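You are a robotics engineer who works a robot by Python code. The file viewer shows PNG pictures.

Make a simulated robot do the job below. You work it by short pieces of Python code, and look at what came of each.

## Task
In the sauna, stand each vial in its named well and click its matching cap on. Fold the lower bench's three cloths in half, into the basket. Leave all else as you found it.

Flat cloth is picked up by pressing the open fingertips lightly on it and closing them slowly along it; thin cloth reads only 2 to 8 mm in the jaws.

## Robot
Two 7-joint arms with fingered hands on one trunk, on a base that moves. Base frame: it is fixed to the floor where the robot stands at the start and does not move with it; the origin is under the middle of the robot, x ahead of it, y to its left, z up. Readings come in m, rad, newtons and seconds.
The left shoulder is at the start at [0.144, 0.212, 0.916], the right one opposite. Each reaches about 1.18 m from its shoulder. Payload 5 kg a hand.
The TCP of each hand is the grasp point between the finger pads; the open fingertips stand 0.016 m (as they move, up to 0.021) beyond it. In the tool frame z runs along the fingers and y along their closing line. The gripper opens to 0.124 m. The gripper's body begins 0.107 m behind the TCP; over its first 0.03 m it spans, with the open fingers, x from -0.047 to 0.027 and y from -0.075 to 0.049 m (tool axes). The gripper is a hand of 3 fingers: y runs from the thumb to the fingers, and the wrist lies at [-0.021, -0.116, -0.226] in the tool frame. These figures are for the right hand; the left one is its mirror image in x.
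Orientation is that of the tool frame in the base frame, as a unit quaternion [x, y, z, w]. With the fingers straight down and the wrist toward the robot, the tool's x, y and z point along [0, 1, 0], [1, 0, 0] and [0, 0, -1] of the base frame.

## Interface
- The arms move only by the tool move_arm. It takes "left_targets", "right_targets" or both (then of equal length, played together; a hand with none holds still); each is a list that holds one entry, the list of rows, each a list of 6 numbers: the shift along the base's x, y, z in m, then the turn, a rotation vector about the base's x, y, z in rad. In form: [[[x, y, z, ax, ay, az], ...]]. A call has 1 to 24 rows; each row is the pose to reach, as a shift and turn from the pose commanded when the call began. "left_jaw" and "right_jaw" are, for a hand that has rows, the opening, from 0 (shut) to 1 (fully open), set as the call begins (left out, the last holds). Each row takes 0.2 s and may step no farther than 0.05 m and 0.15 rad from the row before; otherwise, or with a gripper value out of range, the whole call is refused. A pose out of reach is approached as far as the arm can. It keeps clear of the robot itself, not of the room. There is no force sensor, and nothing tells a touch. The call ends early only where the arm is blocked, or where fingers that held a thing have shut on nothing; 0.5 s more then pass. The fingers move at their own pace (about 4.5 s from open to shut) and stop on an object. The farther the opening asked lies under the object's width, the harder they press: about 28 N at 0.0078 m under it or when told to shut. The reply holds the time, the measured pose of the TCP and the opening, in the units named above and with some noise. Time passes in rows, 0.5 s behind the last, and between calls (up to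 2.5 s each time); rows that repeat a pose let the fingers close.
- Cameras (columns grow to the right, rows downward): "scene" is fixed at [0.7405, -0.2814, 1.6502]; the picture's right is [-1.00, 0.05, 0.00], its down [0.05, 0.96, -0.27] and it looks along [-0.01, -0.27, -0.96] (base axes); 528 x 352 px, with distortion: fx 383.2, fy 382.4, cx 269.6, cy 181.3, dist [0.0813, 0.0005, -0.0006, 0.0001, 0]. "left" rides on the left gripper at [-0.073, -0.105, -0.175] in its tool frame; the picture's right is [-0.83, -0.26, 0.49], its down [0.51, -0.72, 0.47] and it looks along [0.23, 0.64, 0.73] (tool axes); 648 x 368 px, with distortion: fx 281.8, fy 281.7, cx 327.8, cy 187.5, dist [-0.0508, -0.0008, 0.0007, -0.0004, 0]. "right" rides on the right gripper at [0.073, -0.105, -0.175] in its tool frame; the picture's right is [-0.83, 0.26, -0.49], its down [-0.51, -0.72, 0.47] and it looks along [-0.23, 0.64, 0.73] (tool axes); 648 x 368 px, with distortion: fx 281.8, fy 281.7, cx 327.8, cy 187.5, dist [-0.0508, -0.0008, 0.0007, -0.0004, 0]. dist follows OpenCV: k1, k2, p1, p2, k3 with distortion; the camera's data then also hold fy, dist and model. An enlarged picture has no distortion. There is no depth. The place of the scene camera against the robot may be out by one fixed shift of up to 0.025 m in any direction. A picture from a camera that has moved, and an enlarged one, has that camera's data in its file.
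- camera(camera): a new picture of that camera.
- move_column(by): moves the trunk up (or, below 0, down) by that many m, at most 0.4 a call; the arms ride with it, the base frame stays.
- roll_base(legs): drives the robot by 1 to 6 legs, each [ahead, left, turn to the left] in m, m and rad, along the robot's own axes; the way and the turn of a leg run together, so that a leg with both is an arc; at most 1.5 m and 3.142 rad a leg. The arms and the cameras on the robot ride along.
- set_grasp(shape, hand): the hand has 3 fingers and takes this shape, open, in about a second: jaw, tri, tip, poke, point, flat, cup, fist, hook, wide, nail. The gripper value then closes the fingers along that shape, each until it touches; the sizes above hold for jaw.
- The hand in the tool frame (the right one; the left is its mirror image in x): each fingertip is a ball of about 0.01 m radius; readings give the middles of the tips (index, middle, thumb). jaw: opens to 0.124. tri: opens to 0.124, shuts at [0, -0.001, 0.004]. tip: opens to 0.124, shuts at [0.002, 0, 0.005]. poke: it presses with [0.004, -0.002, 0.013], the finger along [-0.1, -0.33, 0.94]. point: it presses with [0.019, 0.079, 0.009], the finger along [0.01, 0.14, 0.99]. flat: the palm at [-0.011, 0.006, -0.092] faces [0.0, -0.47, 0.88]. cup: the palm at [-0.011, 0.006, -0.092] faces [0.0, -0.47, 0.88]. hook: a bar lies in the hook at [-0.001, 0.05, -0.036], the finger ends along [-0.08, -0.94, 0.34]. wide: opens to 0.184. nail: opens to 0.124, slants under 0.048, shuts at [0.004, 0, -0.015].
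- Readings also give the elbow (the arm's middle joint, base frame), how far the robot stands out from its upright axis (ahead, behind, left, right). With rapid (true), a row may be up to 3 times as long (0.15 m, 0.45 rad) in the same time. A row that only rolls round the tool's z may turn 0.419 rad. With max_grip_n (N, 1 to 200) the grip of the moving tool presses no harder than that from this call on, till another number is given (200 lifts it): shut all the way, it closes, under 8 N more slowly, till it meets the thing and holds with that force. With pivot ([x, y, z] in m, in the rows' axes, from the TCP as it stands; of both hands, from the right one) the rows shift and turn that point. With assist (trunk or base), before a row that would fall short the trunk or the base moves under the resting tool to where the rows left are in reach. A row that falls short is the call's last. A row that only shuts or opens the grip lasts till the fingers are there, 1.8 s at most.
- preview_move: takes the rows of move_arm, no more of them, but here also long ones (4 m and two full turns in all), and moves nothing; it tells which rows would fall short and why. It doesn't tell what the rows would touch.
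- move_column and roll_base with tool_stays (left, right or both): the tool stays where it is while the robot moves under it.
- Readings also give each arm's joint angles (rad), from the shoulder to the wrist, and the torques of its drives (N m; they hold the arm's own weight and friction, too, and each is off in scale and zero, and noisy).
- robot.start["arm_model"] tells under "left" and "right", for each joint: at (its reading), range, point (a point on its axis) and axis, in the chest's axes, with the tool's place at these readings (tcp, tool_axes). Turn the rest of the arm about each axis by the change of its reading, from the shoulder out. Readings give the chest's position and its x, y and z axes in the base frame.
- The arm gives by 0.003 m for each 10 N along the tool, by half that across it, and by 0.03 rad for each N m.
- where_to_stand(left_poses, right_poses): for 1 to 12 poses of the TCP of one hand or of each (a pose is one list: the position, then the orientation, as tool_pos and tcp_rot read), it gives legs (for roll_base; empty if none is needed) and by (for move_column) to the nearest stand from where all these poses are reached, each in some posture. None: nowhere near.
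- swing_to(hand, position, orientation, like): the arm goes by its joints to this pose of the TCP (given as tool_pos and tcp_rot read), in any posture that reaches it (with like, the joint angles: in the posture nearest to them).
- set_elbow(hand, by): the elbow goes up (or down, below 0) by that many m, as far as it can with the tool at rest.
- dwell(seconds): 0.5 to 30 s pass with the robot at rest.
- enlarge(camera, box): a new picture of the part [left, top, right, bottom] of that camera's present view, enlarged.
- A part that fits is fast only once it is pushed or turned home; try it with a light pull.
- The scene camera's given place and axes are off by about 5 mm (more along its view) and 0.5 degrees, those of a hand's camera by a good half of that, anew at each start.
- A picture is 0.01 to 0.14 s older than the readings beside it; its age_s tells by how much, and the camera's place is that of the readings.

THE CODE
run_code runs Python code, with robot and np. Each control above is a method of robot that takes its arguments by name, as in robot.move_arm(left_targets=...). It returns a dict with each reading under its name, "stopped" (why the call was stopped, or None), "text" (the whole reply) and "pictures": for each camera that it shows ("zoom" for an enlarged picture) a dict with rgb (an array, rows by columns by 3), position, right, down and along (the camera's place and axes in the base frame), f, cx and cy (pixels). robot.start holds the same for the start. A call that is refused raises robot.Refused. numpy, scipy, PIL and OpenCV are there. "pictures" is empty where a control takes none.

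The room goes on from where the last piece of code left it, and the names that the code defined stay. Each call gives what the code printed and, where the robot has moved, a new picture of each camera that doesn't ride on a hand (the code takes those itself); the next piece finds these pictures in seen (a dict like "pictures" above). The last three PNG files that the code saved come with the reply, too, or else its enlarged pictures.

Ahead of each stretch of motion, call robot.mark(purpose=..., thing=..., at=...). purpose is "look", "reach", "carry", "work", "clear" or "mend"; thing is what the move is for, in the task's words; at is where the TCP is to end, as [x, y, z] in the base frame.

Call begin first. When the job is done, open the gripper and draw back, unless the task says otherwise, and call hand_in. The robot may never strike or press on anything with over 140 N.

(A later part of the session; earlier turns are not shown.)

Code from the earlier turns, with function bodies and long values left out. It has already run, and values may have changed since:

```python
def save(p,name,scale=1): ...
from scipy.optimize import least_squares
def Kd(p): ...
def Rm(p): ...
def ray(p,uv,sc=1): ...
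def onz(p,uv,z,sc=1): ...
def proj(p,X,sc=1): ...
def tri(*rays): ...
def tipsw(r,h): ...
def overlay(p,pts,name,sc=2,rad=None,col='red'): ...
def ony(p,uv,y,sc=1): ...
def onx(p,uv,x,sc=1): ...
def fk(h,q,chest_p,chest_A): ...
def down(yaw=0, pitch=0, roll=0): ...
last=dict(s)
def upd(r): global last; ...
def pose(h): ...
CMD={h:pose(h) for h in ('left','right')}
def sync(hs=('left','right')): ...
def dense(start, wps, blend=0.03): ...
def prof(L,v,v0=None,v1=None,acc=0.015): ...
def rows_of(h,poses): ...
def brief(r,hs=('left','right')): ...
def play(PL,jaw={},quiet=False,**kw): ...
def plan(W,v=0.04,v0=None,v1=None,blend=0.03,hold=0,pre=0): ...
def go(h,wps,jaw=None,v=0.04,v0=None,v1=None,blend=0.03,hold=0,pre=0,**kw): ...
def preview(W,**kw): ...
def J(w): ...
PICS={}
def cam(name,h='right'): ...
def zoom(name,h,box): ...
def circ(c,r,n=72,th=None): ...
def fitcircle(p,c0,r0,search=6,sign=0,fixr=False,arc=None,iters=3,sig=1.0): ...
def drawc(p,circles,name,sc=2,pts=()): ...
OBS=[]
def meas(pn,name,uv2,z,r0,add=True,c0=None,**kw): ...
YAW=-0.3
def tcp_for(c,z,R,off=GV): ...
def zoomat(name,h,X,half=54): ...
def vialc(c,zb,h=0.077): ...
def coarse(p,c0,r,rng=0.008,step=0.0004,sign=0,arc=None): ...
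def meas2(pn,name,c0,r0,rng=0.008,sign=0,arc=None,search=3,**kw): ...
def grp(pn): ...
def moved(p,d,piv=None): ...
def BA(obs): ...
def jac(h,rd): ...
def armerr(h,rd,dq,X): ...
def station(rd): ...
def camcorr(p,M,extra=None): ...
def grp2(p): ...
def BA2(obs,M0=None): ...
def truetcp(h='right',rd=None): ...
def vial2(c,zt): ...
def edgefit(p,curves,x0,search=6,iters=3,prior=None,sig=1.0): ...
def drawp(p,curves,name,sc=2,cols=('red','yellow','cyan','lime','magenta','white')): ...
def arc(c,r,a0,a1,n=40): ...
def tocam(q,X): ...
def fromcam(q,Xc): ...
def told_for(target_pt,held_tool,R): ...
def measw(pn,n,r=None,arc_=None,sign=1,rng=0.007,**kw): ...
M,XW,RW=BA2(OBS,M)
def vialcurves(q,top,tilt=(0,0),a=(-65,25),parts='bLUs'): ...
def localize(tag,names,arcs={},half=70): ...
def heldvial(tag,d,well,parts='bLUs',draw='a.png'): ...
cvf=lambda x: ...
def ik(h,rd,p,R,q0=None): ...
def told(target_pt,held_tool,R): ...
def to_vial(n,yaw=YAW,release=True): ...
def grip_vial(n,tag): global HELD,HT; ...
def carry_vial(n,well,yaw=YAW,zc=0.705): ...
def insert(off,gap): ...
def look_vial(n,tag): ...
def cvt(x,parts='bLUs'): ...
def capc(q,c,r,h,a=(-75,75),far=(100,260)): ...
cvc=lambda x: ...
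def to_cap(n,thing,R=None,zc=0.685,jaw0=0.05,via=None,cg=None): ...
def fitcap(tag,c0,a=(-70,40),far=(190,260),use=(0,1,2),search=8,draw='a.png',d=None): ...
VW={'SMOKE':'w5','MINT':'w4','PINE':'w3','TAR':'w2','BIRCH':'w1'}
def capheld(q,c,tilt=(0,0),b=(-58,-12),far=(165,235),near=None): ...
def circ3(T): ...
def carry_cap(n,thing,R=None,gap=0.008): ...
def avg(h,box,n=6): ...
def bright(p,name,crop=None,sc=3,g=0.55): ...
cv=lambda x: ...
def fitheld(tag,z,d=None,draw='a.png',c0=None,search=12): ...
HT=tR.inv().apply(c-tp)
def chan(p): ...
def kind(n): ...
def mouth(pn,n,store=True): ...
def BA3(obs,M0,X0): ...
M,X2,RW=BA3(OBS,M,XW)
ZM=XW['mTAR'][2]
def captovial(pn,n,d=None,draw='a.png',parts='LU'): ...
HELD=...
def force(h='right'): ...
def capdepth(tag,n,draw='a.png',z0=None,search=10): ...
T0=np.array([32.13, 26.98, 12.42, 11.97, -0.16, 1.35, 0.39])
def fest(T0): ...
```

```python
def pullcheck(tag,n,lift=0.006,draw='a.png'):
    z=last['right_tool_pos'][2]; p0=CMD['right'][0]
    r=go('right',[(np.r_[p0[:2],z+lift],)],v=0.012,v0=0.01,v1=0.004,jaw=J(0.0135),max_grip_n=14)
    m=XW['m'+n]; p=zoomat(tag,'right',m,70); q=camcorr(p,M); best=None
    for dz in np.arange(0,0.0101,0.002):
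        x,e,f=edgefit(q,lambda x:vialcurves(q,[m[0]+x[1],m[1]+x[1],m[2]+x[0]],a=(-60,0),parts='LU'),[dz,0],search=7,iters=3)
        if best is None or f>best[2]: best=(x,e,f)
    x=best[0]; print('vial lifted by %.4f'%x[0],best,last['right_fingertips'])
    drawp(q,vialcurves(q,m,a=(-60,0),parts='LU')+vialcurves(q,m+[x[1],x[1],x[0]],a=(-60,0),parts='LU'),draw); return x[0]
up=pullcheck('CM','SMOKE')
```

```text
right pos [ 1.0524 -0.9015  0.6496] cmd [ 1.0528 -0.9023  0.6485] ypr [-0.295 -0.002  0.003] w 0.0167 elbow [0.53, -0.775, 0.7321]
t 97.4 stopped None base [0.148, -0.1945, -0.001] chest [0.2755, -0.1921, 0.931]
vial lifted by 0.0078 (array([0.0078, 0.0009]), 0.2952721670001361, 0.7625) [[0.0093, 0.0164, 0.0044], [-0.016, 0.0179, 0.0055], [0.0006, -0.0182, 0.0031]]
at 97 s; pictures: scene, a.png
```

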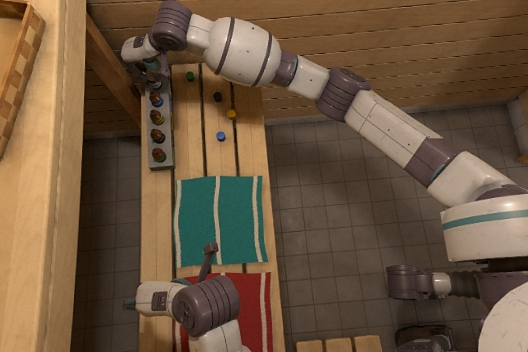

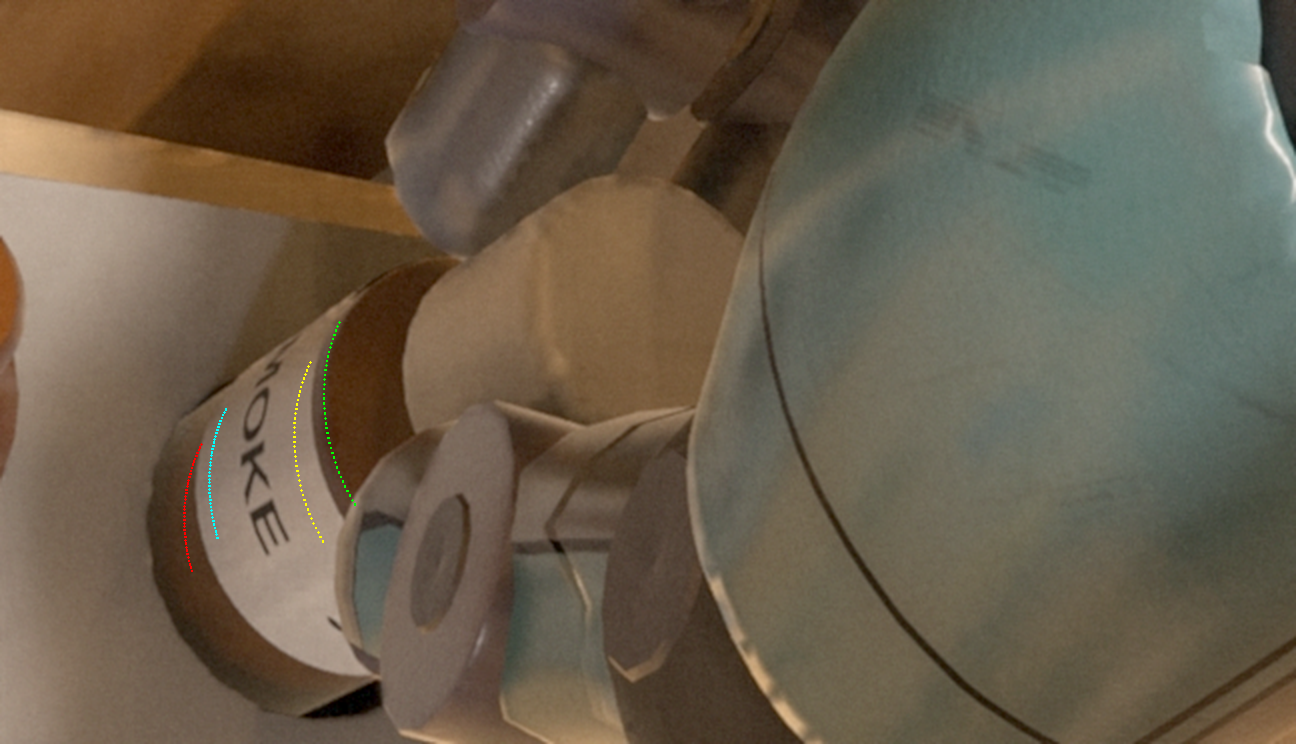

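```python
CG=np.array([-0.004,0.0025,-0.002])
def to_cap(n,thing,R=None,zc=0.69,jaw0=0.045,cg=None,sink=0.0065,zlow=0.635):
    R=down(YAW) if R is None else R
    g=told(XW[n],CG if cg is None else cg,R)+[0.0008,-0.0007,-0.001]; p0=CMD['right'][0]-[0,0,sink]
    go('right',[(p0,)],v=0.004,quiet=True)
    robot.mark(purpose='clear',thing='capped vial',at=[p0[0],p0[1],zc])
    go('right',[(p0+[0,0,0.0005],)],jaw=J(jaw0),hold=2,quiet=True)
    robot.mark(purpose='reach',thing=thing,at=list(g))
    mid=p0+(g-p0)*min(0.6,0.08/np.linalg.norm((g-p0)[:2]))
    return go('right',[(np.r_[p0[:2],zc],),(np.r_[mid[:2],zc],),(np.r_[g[:2],zlow],R),(g,)],blend=0.03,v1=0.005)
to_cap('cb','blue MINT cap')
c,q,f=fitcap('CN',XW['cb'])
save(zoomat('tmp','scene',XW['mMINT'],44),'b.png',2)
```

```text
right pos [ 0.8627 -0.7395  0.577 ] cmd [ 0.8632 -0.7403  0.5755] ypr [-0.301 -0.006 -0.002] w 0.0453 elbow [0.331, -0.8131, 0.6699]
t 103.0 stopped None base [0.148, -0.1945, -0.001] chest [0.2754, -0.192, 0.9308]
cap [ 0.8658 -0.7439  0.5816] in tool [-0.0042  0.0029 -0.0014] e 0.41 in 0.79
at 103 s; pictures: scene, a.png, b.png
```

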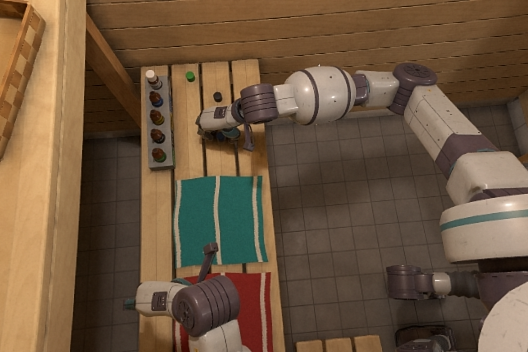

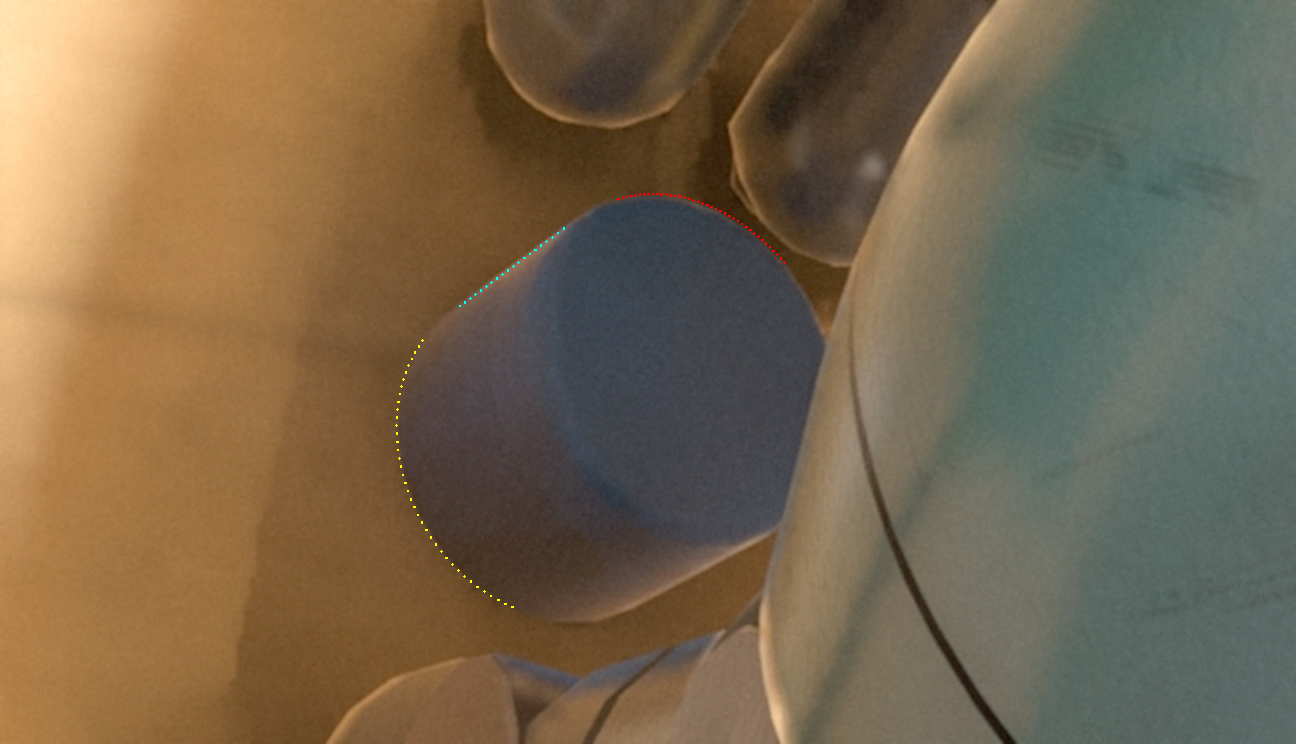

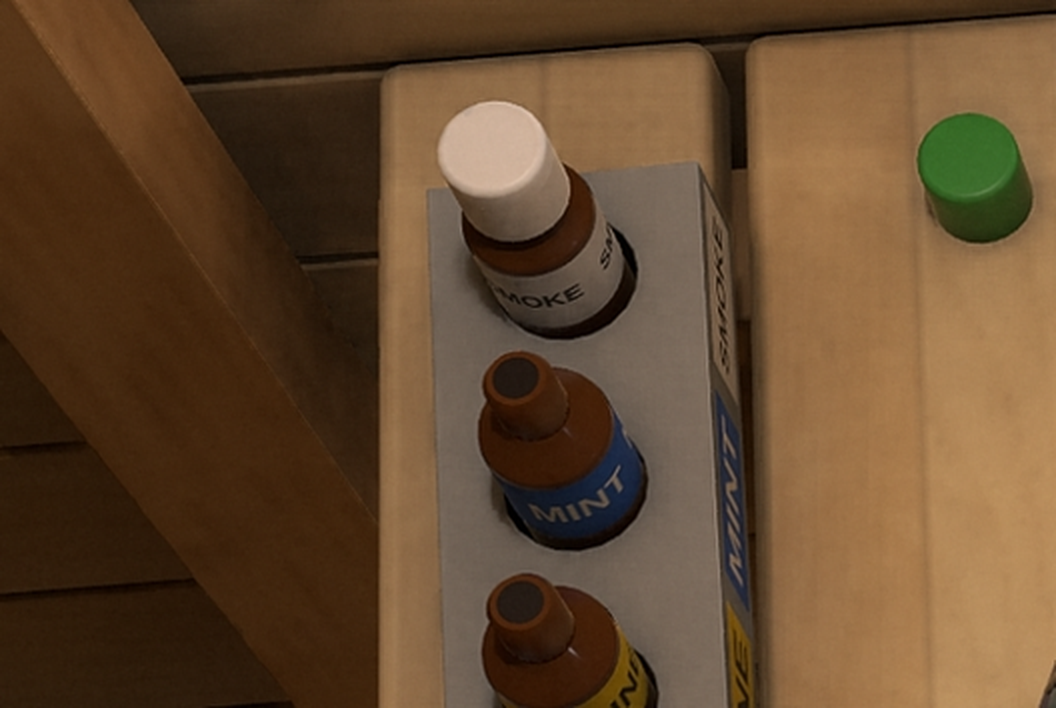

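```python
def grip_cap(n,tag):
    global HELD,HT
    r=go('right',[(CMD['right'][0],)],jaw=J(0.0145),max_grip_n=12)
    print(last['right_fingertips'],circ3(last['right_fingertips']))
    c,q,f=fitheld(tag,XW[n][2],draw='b.png'); tp,tR=truetcp(); HELD=tocam(q,c); HT=tR.inv().apply(c-tp); return f
def locm(tag,names):
    ob=[]
    for n in names:
        zoomat(tag+n,'right',XW['m'+n],60); k=len(OBS); mouth(tag+n,n)
        if OBS[-1][0]==tag+n: ob.append(OBS[-1])
    def res(d):
        out=[]
        for pn,n,uv,ra in ob:
            q=camcorr(PICS[pn],M,d); dep=np.dot(XW[n]-q['position'],q['along']); out+=list((proj(q,XW[n])[0]-uv)/(0.00015*q['f']/dep))
        return np.r_[out,d[:3]/0.001,d[3:]/0.0015]
    o=least_squares(res,np.zeros(6),x_scale=1e-3,loss='soft_l1'); print('loc',o.x); return o.x
f=grip_cap('cb','CO')
if f>0.6 and 0.014<last['right_width']<0.022:
    carry_cap('MINT','blue MINT cap',gap=0.005); print(last['right_fingertips'])
    d=locm('CP',['PINE','TAR','BIRCH']); zoomat('CPv','right',XW['mMINT'],70); off,gap=captovial('CPv','MINT',d)
```

```text
right pos [ 0.8628 -0.7396  0.5766] cmd [ 0.8632 -0.7403  0.5755] ypr [-0.301 -0.003 -0.002] w 0.02 elbow [0.331, -0.8131, 0.6699]
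t 104.5 stopped None base [0.148, -0.1945, -0.001] chest [0.2755, -0.1921, 0.9308]
[[0.0092, 0.0176, 0.0037], [-0.0168, 0.0179, 0.0037], [0.0, -0.0187, 0.0026]] (array([-0.004 ,  0.0016]), np.float64(0.020713232167971152))
held cap [ 0.8657 -0.7445  0.5816] in tool [-0.0048  0.0029 -0.0018] e 0.19 in 0.88
right pos [ 1.0468 -0.8443  0.6699] cmd [ 1.0475 -0.8454  0.6682] ypr [-0.294  0.002  0.001] w 0.0189 elbow [0.5241, -0.777, 0.7269]
t 106.9 stopped None base [0.148, -0.1945, -0.001] chest [0.2756, -0.1921, 0.9308]
[[0.0092, 0.0176, 0.0037], [-0.0168, 0.0179, 0.0037], [0.0, -0.0187, 0.0026]]
CPPINE PINE [ 1.0436 -0.7909  0.6481] r 0.0053 e 0.21 in 0.89
CPTAR TAR [ 1.0397 -0.7333  0.6481] r 0.0054 e 0.20 in 0.91
CPBIRCH BIRCH [ 1.0338 -0.6763  0.6481] r 0.0054 e 0.22 in 0.88
loc [-0.0001  0.0002 -0.0002  0.      0.0001  0.0001]
cap pred [ 1.0483 -0.852   0.6742] fit [ 1.048  -0.8518  0.0012 -0.0123] e 0.20 in 0.89 | vial fit-model [0.     0.0004] e 0.20 in 0.96
off [ 0.0001 -0.0005  0.    ] gap 0.0052
at 107 s; pictures: scene, b.png, a.png
```

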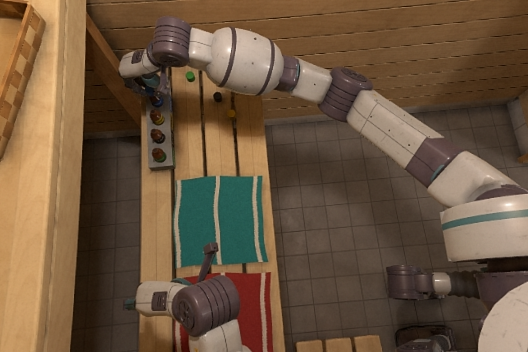

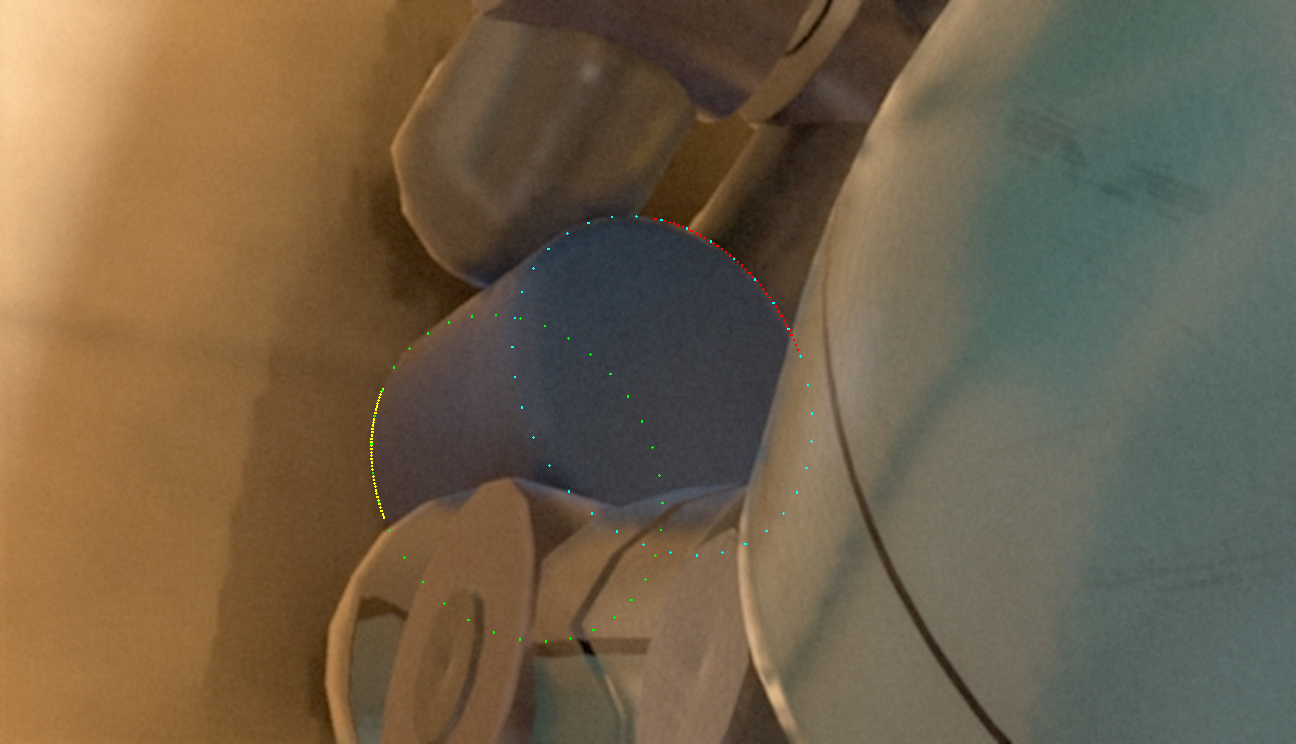

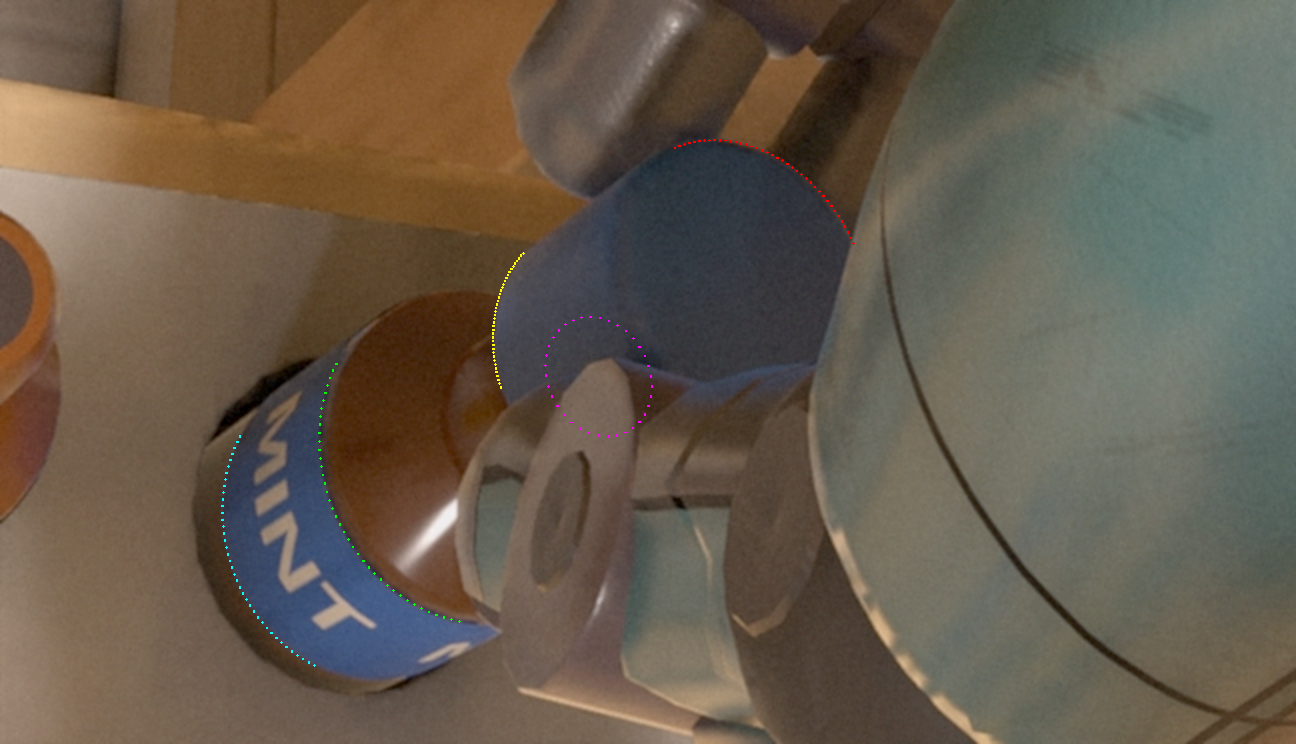

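```python
def press(n,thing,off,gap,tag,depth=0.025):
    T0=np.array(last['right_joint torques']); p0=CMD['right'][0]+off
    robot.mark(purpose='work',thing=thing,at=list(p0-[0,0,gap+0.019]))
    go('right',[(p0-[0,0,0.001],),(p0-[0,0,gap+0.0145+0.003],)],v=0.006,v0=0.004,v1=0.003,blend=0.001,quiet=True)
    d1=capdepth(tag+'a',n,z0=ZM+0.021-0.0138,search=12)
    if d1<0.0115: print('not on the neck'); return d1,None
    r=go('right',[(CMD['right'][0]-[0,0,depth-0.003],)],v=0.003,v0=0.0015,v1=0.002,jaw=J(0.0105),max_grip_n=24)
    print(last['right_fingertips'],'F',fest(T0))
    d2=capdepth(tag+'b',n,z0=ZM+0.021-0.0147,search=12,draw='b.png'); return d1,d2
d1,d2=press('MINT','blue MINT cap',off,gap,'CQ'); print(d1,d2)
if d2 and d2-d1>0.0005: up=pullcheck('CR','MINT',lift=0.005,draw='c.png')
```

```text
cap if held: over neck 0.0142 lateral [ 0.0001 -0.0005] | seen on axis: 0.0137 side -0.0002 e 0.49 in 0.84 vial [-0.0002  0.    ] lag [-0.0012  0.0008  0.0044]
right pos [ 1.0481 -0.8434  0.6403] cmd [ 1.0476 -0.8459  0.6236] ypr [-0.294 -0.014 -0.001] w 0.018 elbow [0.516, -0.774, 0.713]
t 110.0 stopped None base [0.148, -0.1944, -0.001] chest [0.2738, -0.1905, 0.9309]
[[0.0087, 0.0119, 0.0032], [-0.0159, 0.017, 0.0034], [0.0035, -0.0176, 0.0025]] F [ 1.5888  3.6396 22.0023]
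cap if held: over neck 0.0238 lateral [0.0017 0.0012] | seen on axis: 0.0145 side -0.0001 e 0.77 in 0.71 vial [-0.0002 -0.0008] lag [0.0005 0.0025 0.0167]
0.013672773086588985 0.014549848932640441
right pos [ 1.0473 -0.8454  0.6467] cmd [ 1.0476 -0.8459  0.6453] ypr [-0.295  0.     0.003] w 0.0167 elbow [0.5189, -0.7751, 0.717]
t 111.0 stopped None base [0.148, -0.1945, -0.001] chest [0.2757, -0.1923, 0.9308]
vial lifted by 0.0052 (array([ 0.0052, -0.0008]), 0.12006128466127805, 0.6625) [[0.008, 0.0145, 0.004], [-0.0163, 0.0191, 0.0048], [0.0029, -0.017, 0.0032]]
at 111 s; pictures: scene, a.png, b.png, c.png
```

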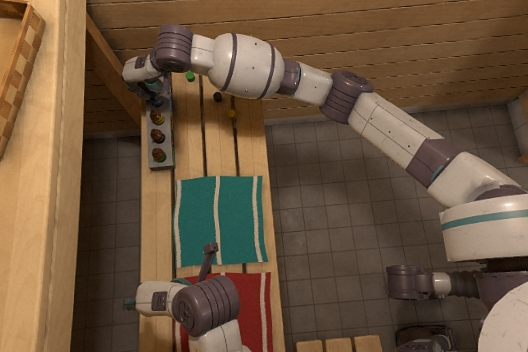

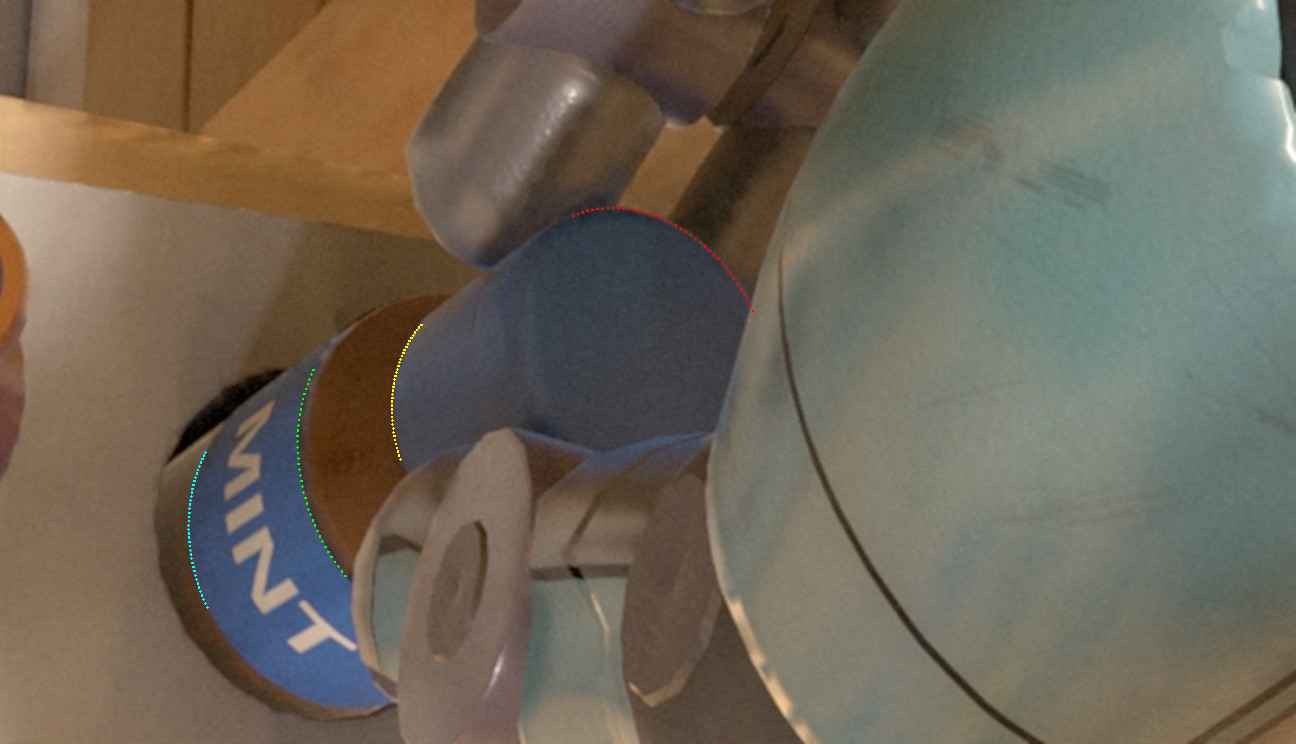

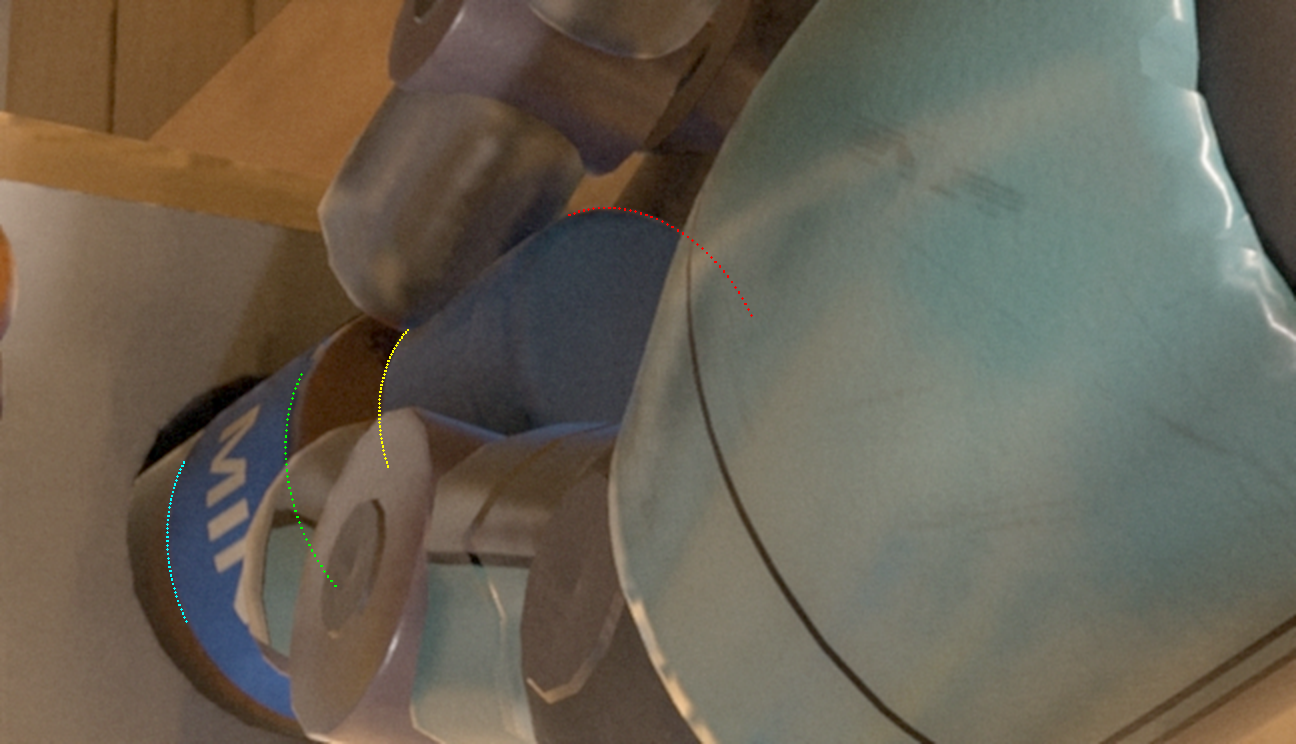

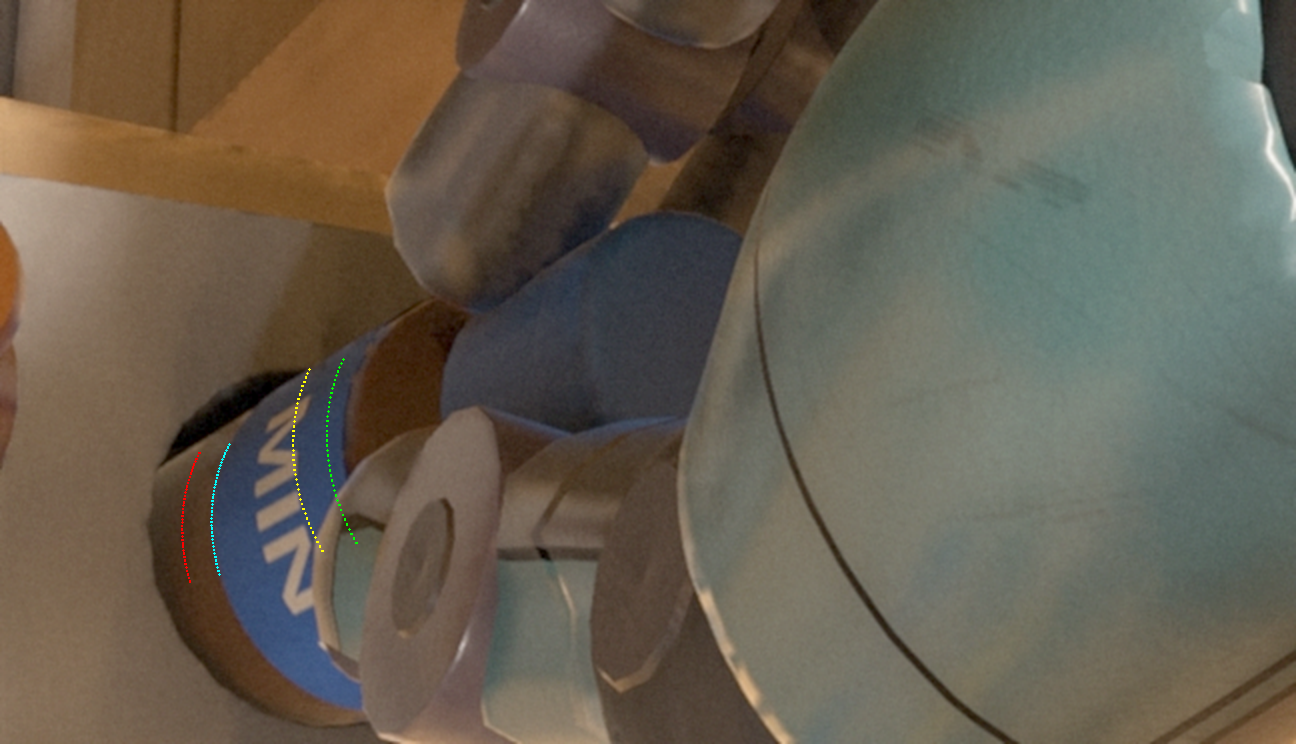

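```python
to_cap('cy','yellow PINE cap',sink=0.0055)
c,q,f=fitcap('CS',XW['cy'])
def seat(p,n,d=None,draw=None,a=(-65,65),dep0=0.0147):
    q=camcorr(p,M,d); m=XW['m'+n]
    xv,ev,fv=edgefit(q,lambda x:vialcurves(q,[x[0],x[1],m[2]],a=(a[0],a[1]),parts='LU'),m[:2],search=6,iters=4,sig=0.7)
    cvs=lambda x:capheld(q,[xv[0],xv[1],m[2]+0.021-x[0]],b=a,far=(110,250))
    x,e,f=edgefit(q,cvs,[dep0],search=5,iters=3,sig=0.7)
    xb,eb,fb=edgefit(q,lambda x:cvs(x)[1:],[dep0],search=5,iters=3,sig=0.7); xt,et,ft=edgefit(q,lambda x:cvs(x)[:1],[dep0],search=5,iters=3,sig=0.7)
    print(n,'vial-well',xv-XW[VW[n]][:2],'(%.2f %.2f)'%(ev,fv),'depth %.4f (%.2f %.2f) rim %.4f top %.4f'%(x[0],e,f,xb[0],xt[0]))
    if draw: drawp(q,cvs(x)+vialcurves(q,np.r_[xv,m[2]],a=a,parts='LU'),draw)
    return x[0]
def avgat(h,X,half,n=4):
    u,v=proj(cam('tmp',h),X)[0]; H,W=PICS['tmp']['rgb'].shape[:2]; hv=half*H/W; u=np.clip(u,half,W-half); v=np.clip(v,hv,H-hv)
    return avg(h,[u-half,v-hv,u+half,v+hv],n)
p=avgat('scene',(XW['mMINT']+XW['mSMOKE'])/2,44)
seat(p,'SMOKE'); seat(p,'MINT',draw='b.png')
save(cam('tmp','right'),'c.png',2)
```

```text
right pos [ 0.8288 -0.8093  0.576 ] cmd [ 0.8296 -0.8102  0.5751] ypr [-0.301  0.002  0.001] w 0.044 elbow [0.2972, -0.7999, 0.6463]
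t 116.5 stopped None base [0.148, -0.1945, -0.001] chest [0.2757, -0.1921, 0.9313]
cap [ 0.8327 -0.8131  0.5816] in tool [-0.0034  0.0031 -0.0019] e 0.59 in 0.77
SMOKE vial-well [ 0.0011 -0.0004] (0.10 0.95) depth 0.0147 (0.20 1.00) rim 0.0146 top 0.0147
MINT vial-well [-0.0011  0.0003] (0.50 0.72) depth 0.0146 (0.10 1.00) rim 0.0146 top 0.0145
at 116 s; pictures: scene, a.png, b.png, c.png
```

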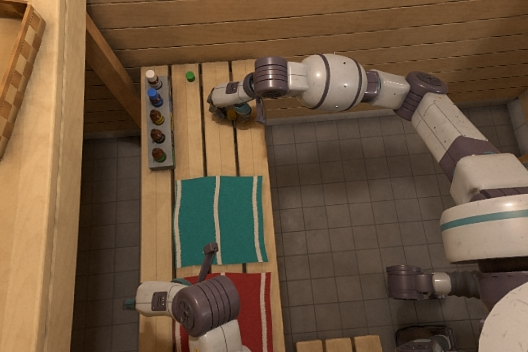

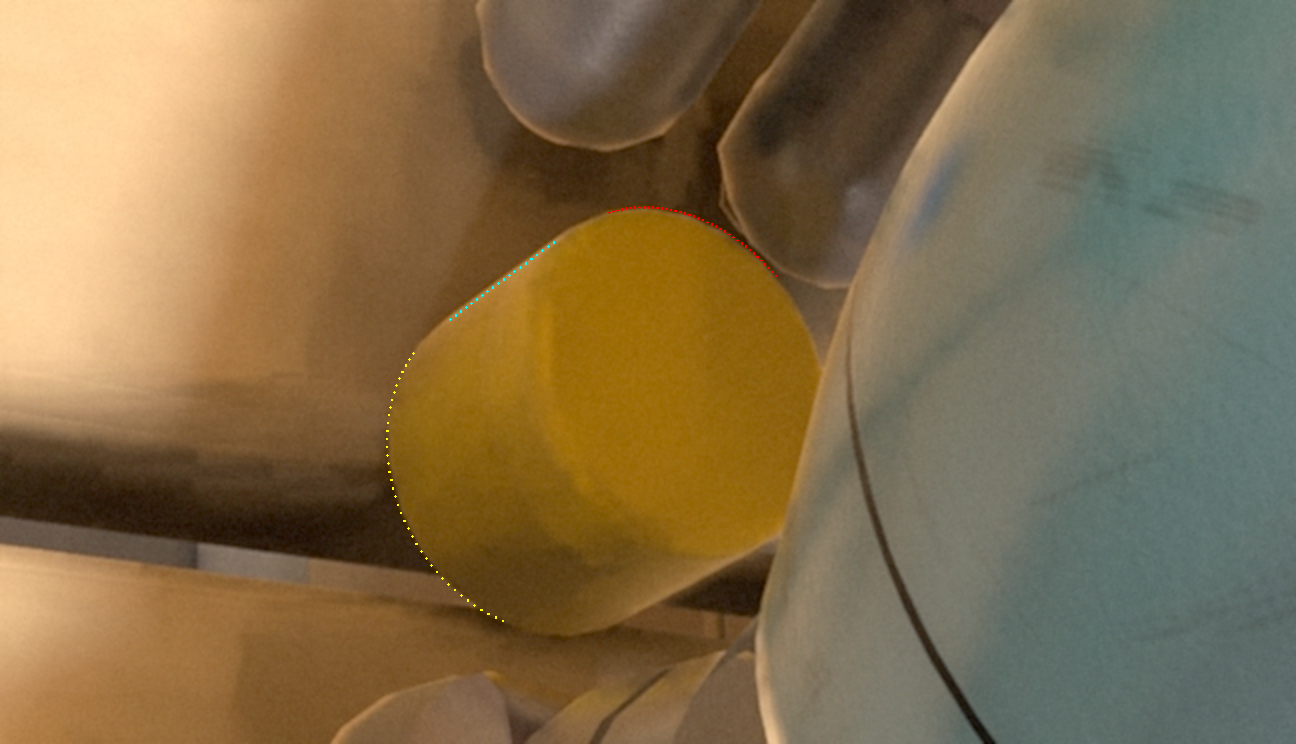

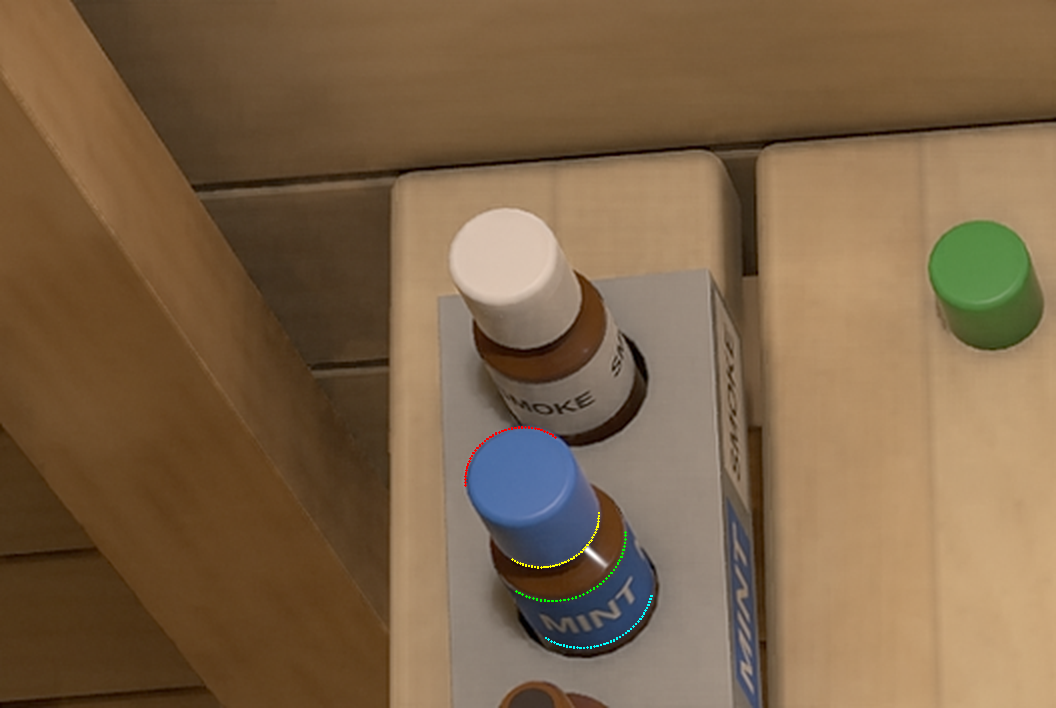

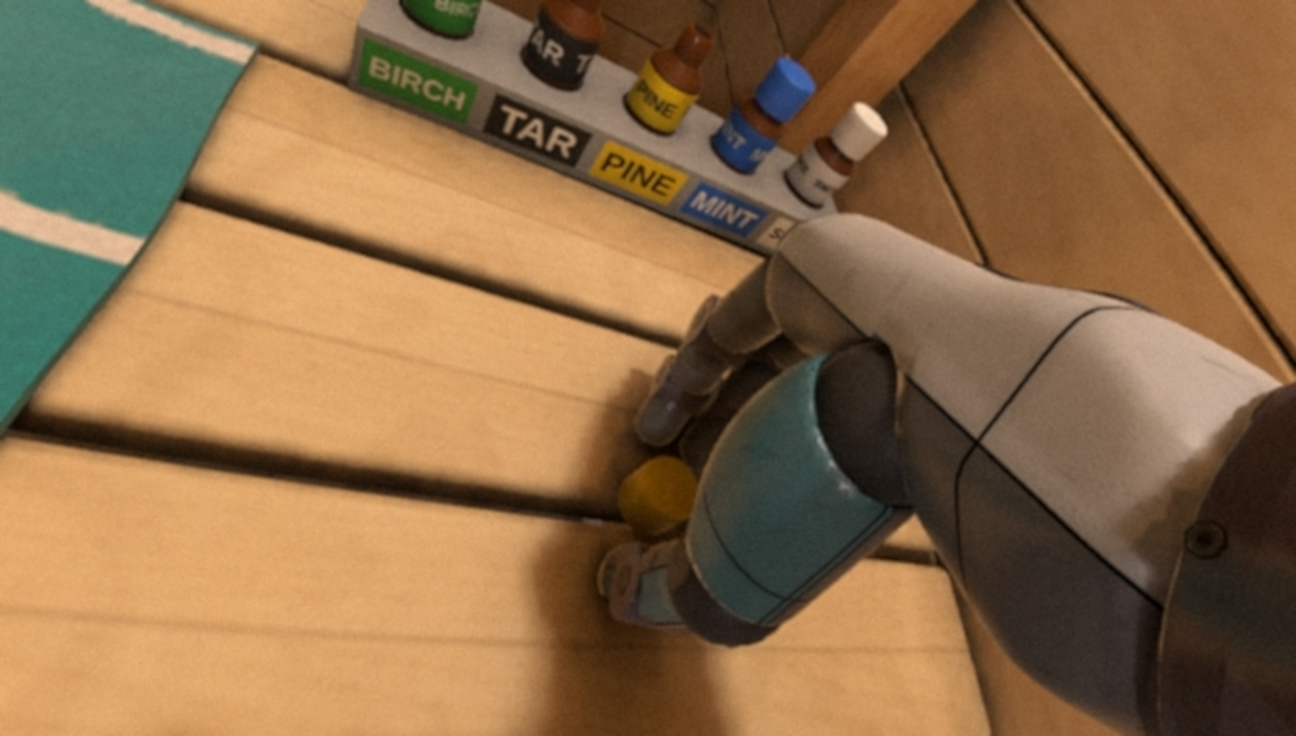

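```python
p=avgat('right',(XW['mMINT']+XW['mSMOKE'])/2-[0,0,0.015],60,3)
seat(p,'SMOKE',dep0=0.0141); seat(p,'MINT',draw='c.png',dep0=0.0141)
f=grip_cap('cy','CT')
if f>0.6 and 0.014<last['right_width']<0.022:
    carry_cap('PINE','yellow PINE cap',gap=0.005); print(last['right_fingertips'])
    d=locm('CU',['TAR','BIRCH']); zoomat('CUv','right',XW['mPINE'],70); off,gap=captovial('CUv','PINE',d)
```

```text
SMOKE vial-well [ 0.0013 -0.001 ] (0.11 0.66) depth 0.0142 (0.30 1.00) rim 0.0142 top 0.0141
MINT vial-well [-0.0007 -0.0004] (0.10 1.00) depth 0.0142 (0.30 1.00) rim 0.0143 top 0.0142
right pos [ 0.8288 -0.8093  0.5761] cmd [ 0.8296 -0.8102  0.5751] ypr [-0.301  0.002  0.001] w 0.0209 elbow [0.2972, -0.7999, 0.6463]
t 118.0 stopped None base [0.148, -0.1945, -0.001] chest [0.2756, -0.1921, 0.9313]
[[0.0092, 0.0191, 0.0048], [-0.0148, 0.0175, 0.0048], [0.0003, -0.0193, 0.0029]] (array([-0.0017,  0.0014]), np.float64(0.020782390203717475))
held cap [ 0.8332 -0.8137  0.5816] in tool [-0.0038  0.0037 -0.0018] e 0.19 in 0.95
right pos [ 1.0423 -0.7868  0.6694] cmd [ 1.0429 -0.7882  0.6684] ypr [-0.294  0.002  0.001] w 0.0189 elbow [0.5252, -0.7652, 0.706]
t 120.5 stopped None base [0.148, -0.1945, -0.001] chest [0.2757, -0.1923, 0.9303]
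[[0.0072, 0.0177, 0.0053], [-0.015, 0.0169, 0.0048], [-0.0004, -0.0209, 0.0035]]
CUTAR TAR [ 1.0396 -0.733   0.6481] r 0.0053 e 0.21 in 0.95
CUBIRCH BIRCH [ 1.0338 -0.6763  0.6481] r 0.0054 e 0.20 in 0.94
loc [-0.0001  0.0003 -0.0003  0.0001  0.0001  0.0002]
cap pred [ 1.0449 -0.7934  0.6736] fit [ 1.044  -0.7929  0.0145 -0.0303] e 0.20 in 0.94 | vial fit-model [0.     0.0003] e 0.20 in 0.95
off [ 0.0005 -0.0015  0.    ] gap 0.0045
at 120 s; pictures: scene, c.png, b.png, a.png
```

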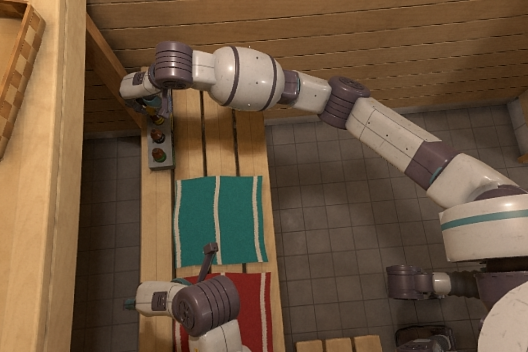

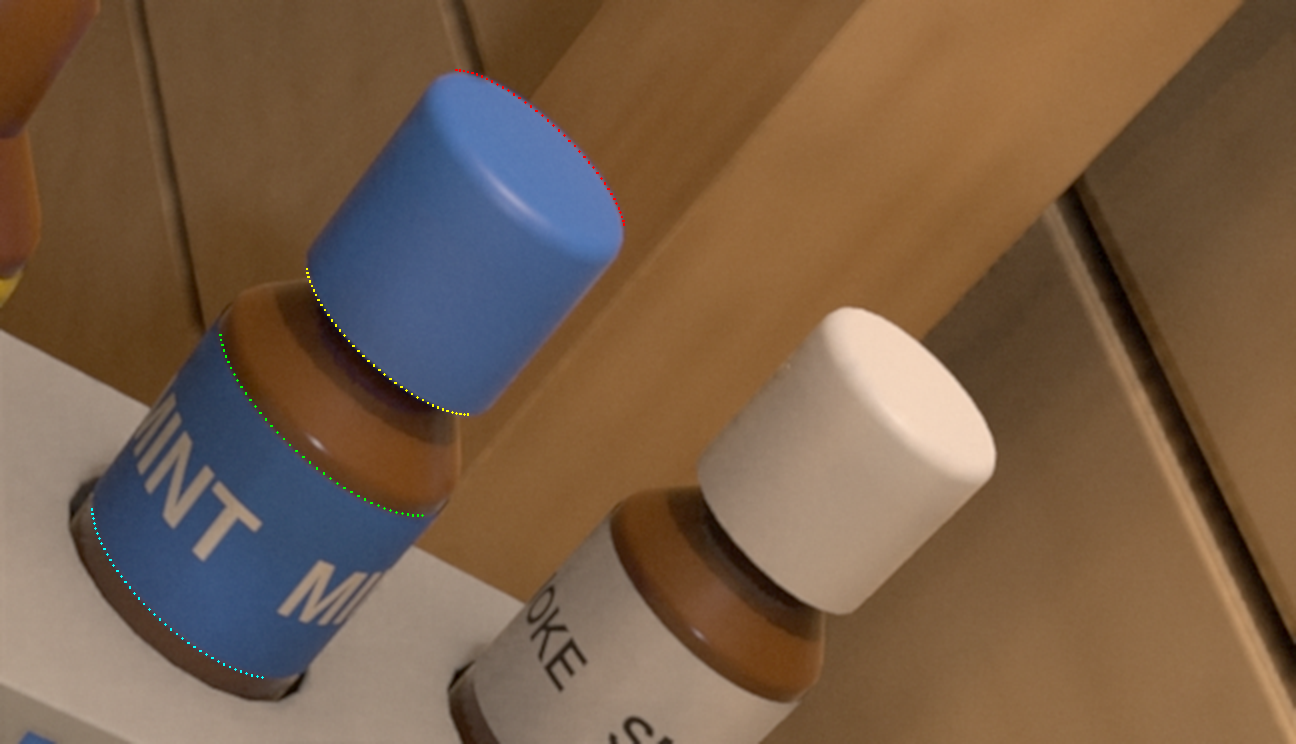

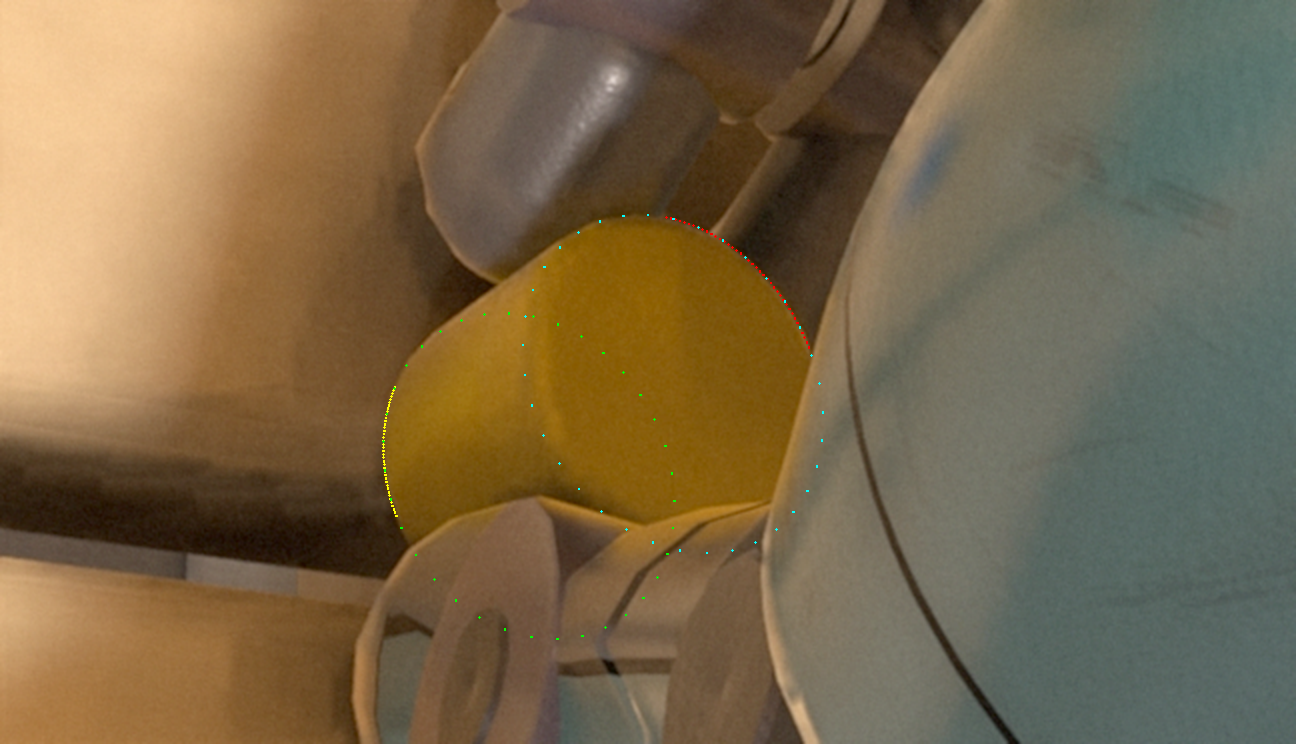

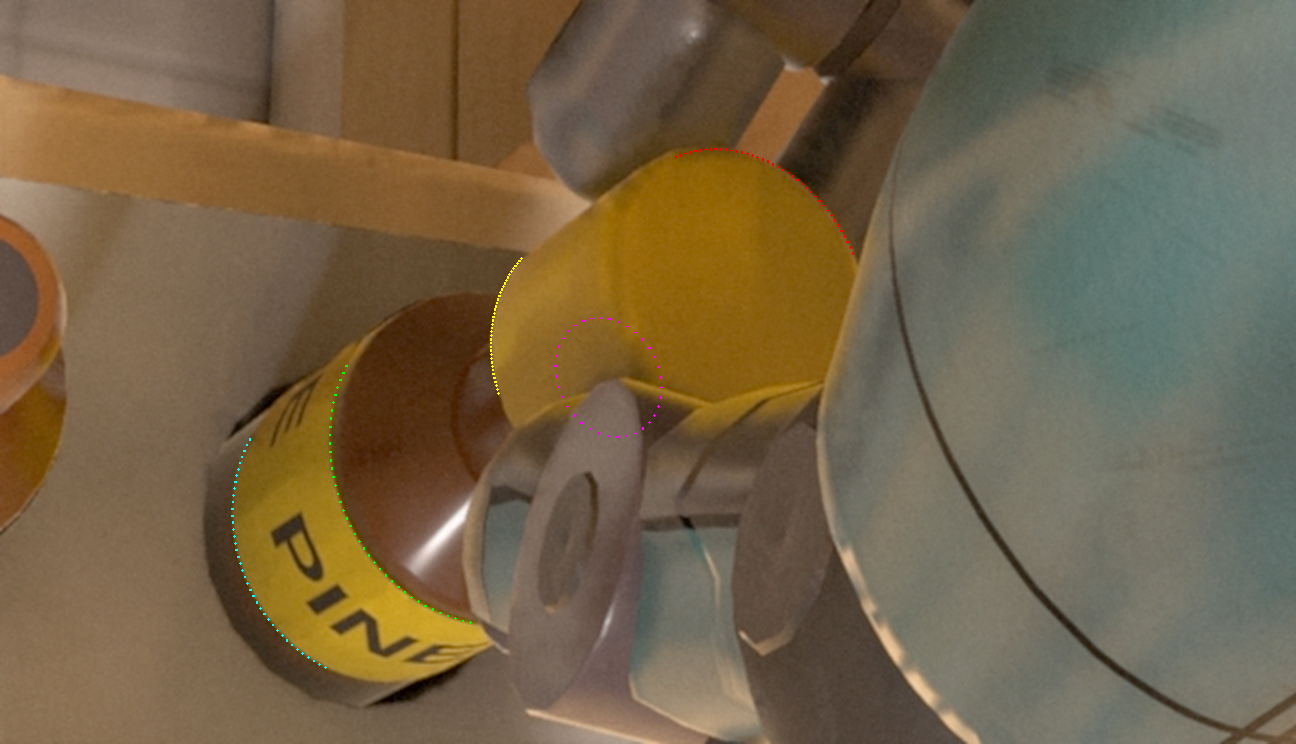

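```python
def press(n,thing,off,gap,tag,depth=0.023):
    T0=np.array(last['right_joint torques']); p0=CMD['right'][0]+off
    robot.mark(purpose='work',thing=thing,at=list(p0-[0,0,gap+0.019]))
    go('right',[(p0-[0,0,0.001],),(p0-[0,0,gap+0.0145+0.003],)],v=0.006,v0=0.003,v1=0.003,blend=0.001,quiet=True)
    d1=capdepth(tag+'a',n,z0=ZM+0.021-0.0138,search=12)
    if d1<0.0115: print('not on the neck'); return d1,None
    r=go('right',[(CMD['right'][0]-[0,0,depth-0.003],)],v=0.003,v0=0.0015,v1=0.002,pre=1,jaw=J(0.0105),max_grip_n=24)
    print(last['right_fingertips'],'F',fest(T0))
    d2=capdepth(tag+'b',n,z0=ZM+0.021-0.0143,search=12,draw='b.png'); return d1,d2
d1,d2=press('PINE','yellow PINE cap',off,gap,'CV'); print(d1,d2)
if d2 and d2-d1>0.0005: up=pullcheck('CW','PINE',lift=0.004,draw='c.png')
```

```text
cap if held: over neck 0.0141 lateral [ 0.001 -0.001] | seen on axis: 0.0130 side -0.0001 e 0.36 in 0.80 vial [ 0.0002 -0.0001] lag [-0.0003  0.0009  0.0041]
right pos [ 1.0435 -0.788   0.6433] cmd [ 1.0434 -0.7897  0.6263] ypr [-0.297 -0.015  0.004] w 0.0169 elbow [0.516, -0.763, 0.6931]
t 124.3 stopped None base [0.148, -0.1945, -0.001] chest [0.2736, -0.1905, 0.9306]
[[0.0096, 0.0169, 0.005], [-0.0162, 0.0157, 0.0036], [0.0009, -0.018, 0.0028]] F [ 0.1411  2.9193 25.3935]
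cap if held: over neck 0.0213 lateral [ 0.0012 -0.0004] | seen on axis: 0.0145 side 0.0000 e 0.54 in 0.80 vial [ 0.0001 -0.0002] lag [0.0001 0.0017 0.017 ]
0.012982593433057965 0.014517477416160274
right pos [ 1.0428 -0.7889  0.6481] cmd [ 1.0434 -0.7897  0.6473] ypr [-0.297  0.     0.003] w 0.0154 elbow [0.5191, -0.7641, 0.697]
t 125.4 stopped None base [0.148, -0.1945, -0.001] chest [0.2758, -0.1923, 0.9303]
vial lifted by 0.0049 (array([ 0.0049, -0.0007]), 0.8220297032514075, 0.5375) [[0.0096, 0.0169, 0.005], [-0.0153, 0.016, 0.0051], [0.0017, -0.0189, 0.0028]]
at 125 s; pictures: scene, a.png, b.png, c.png
```

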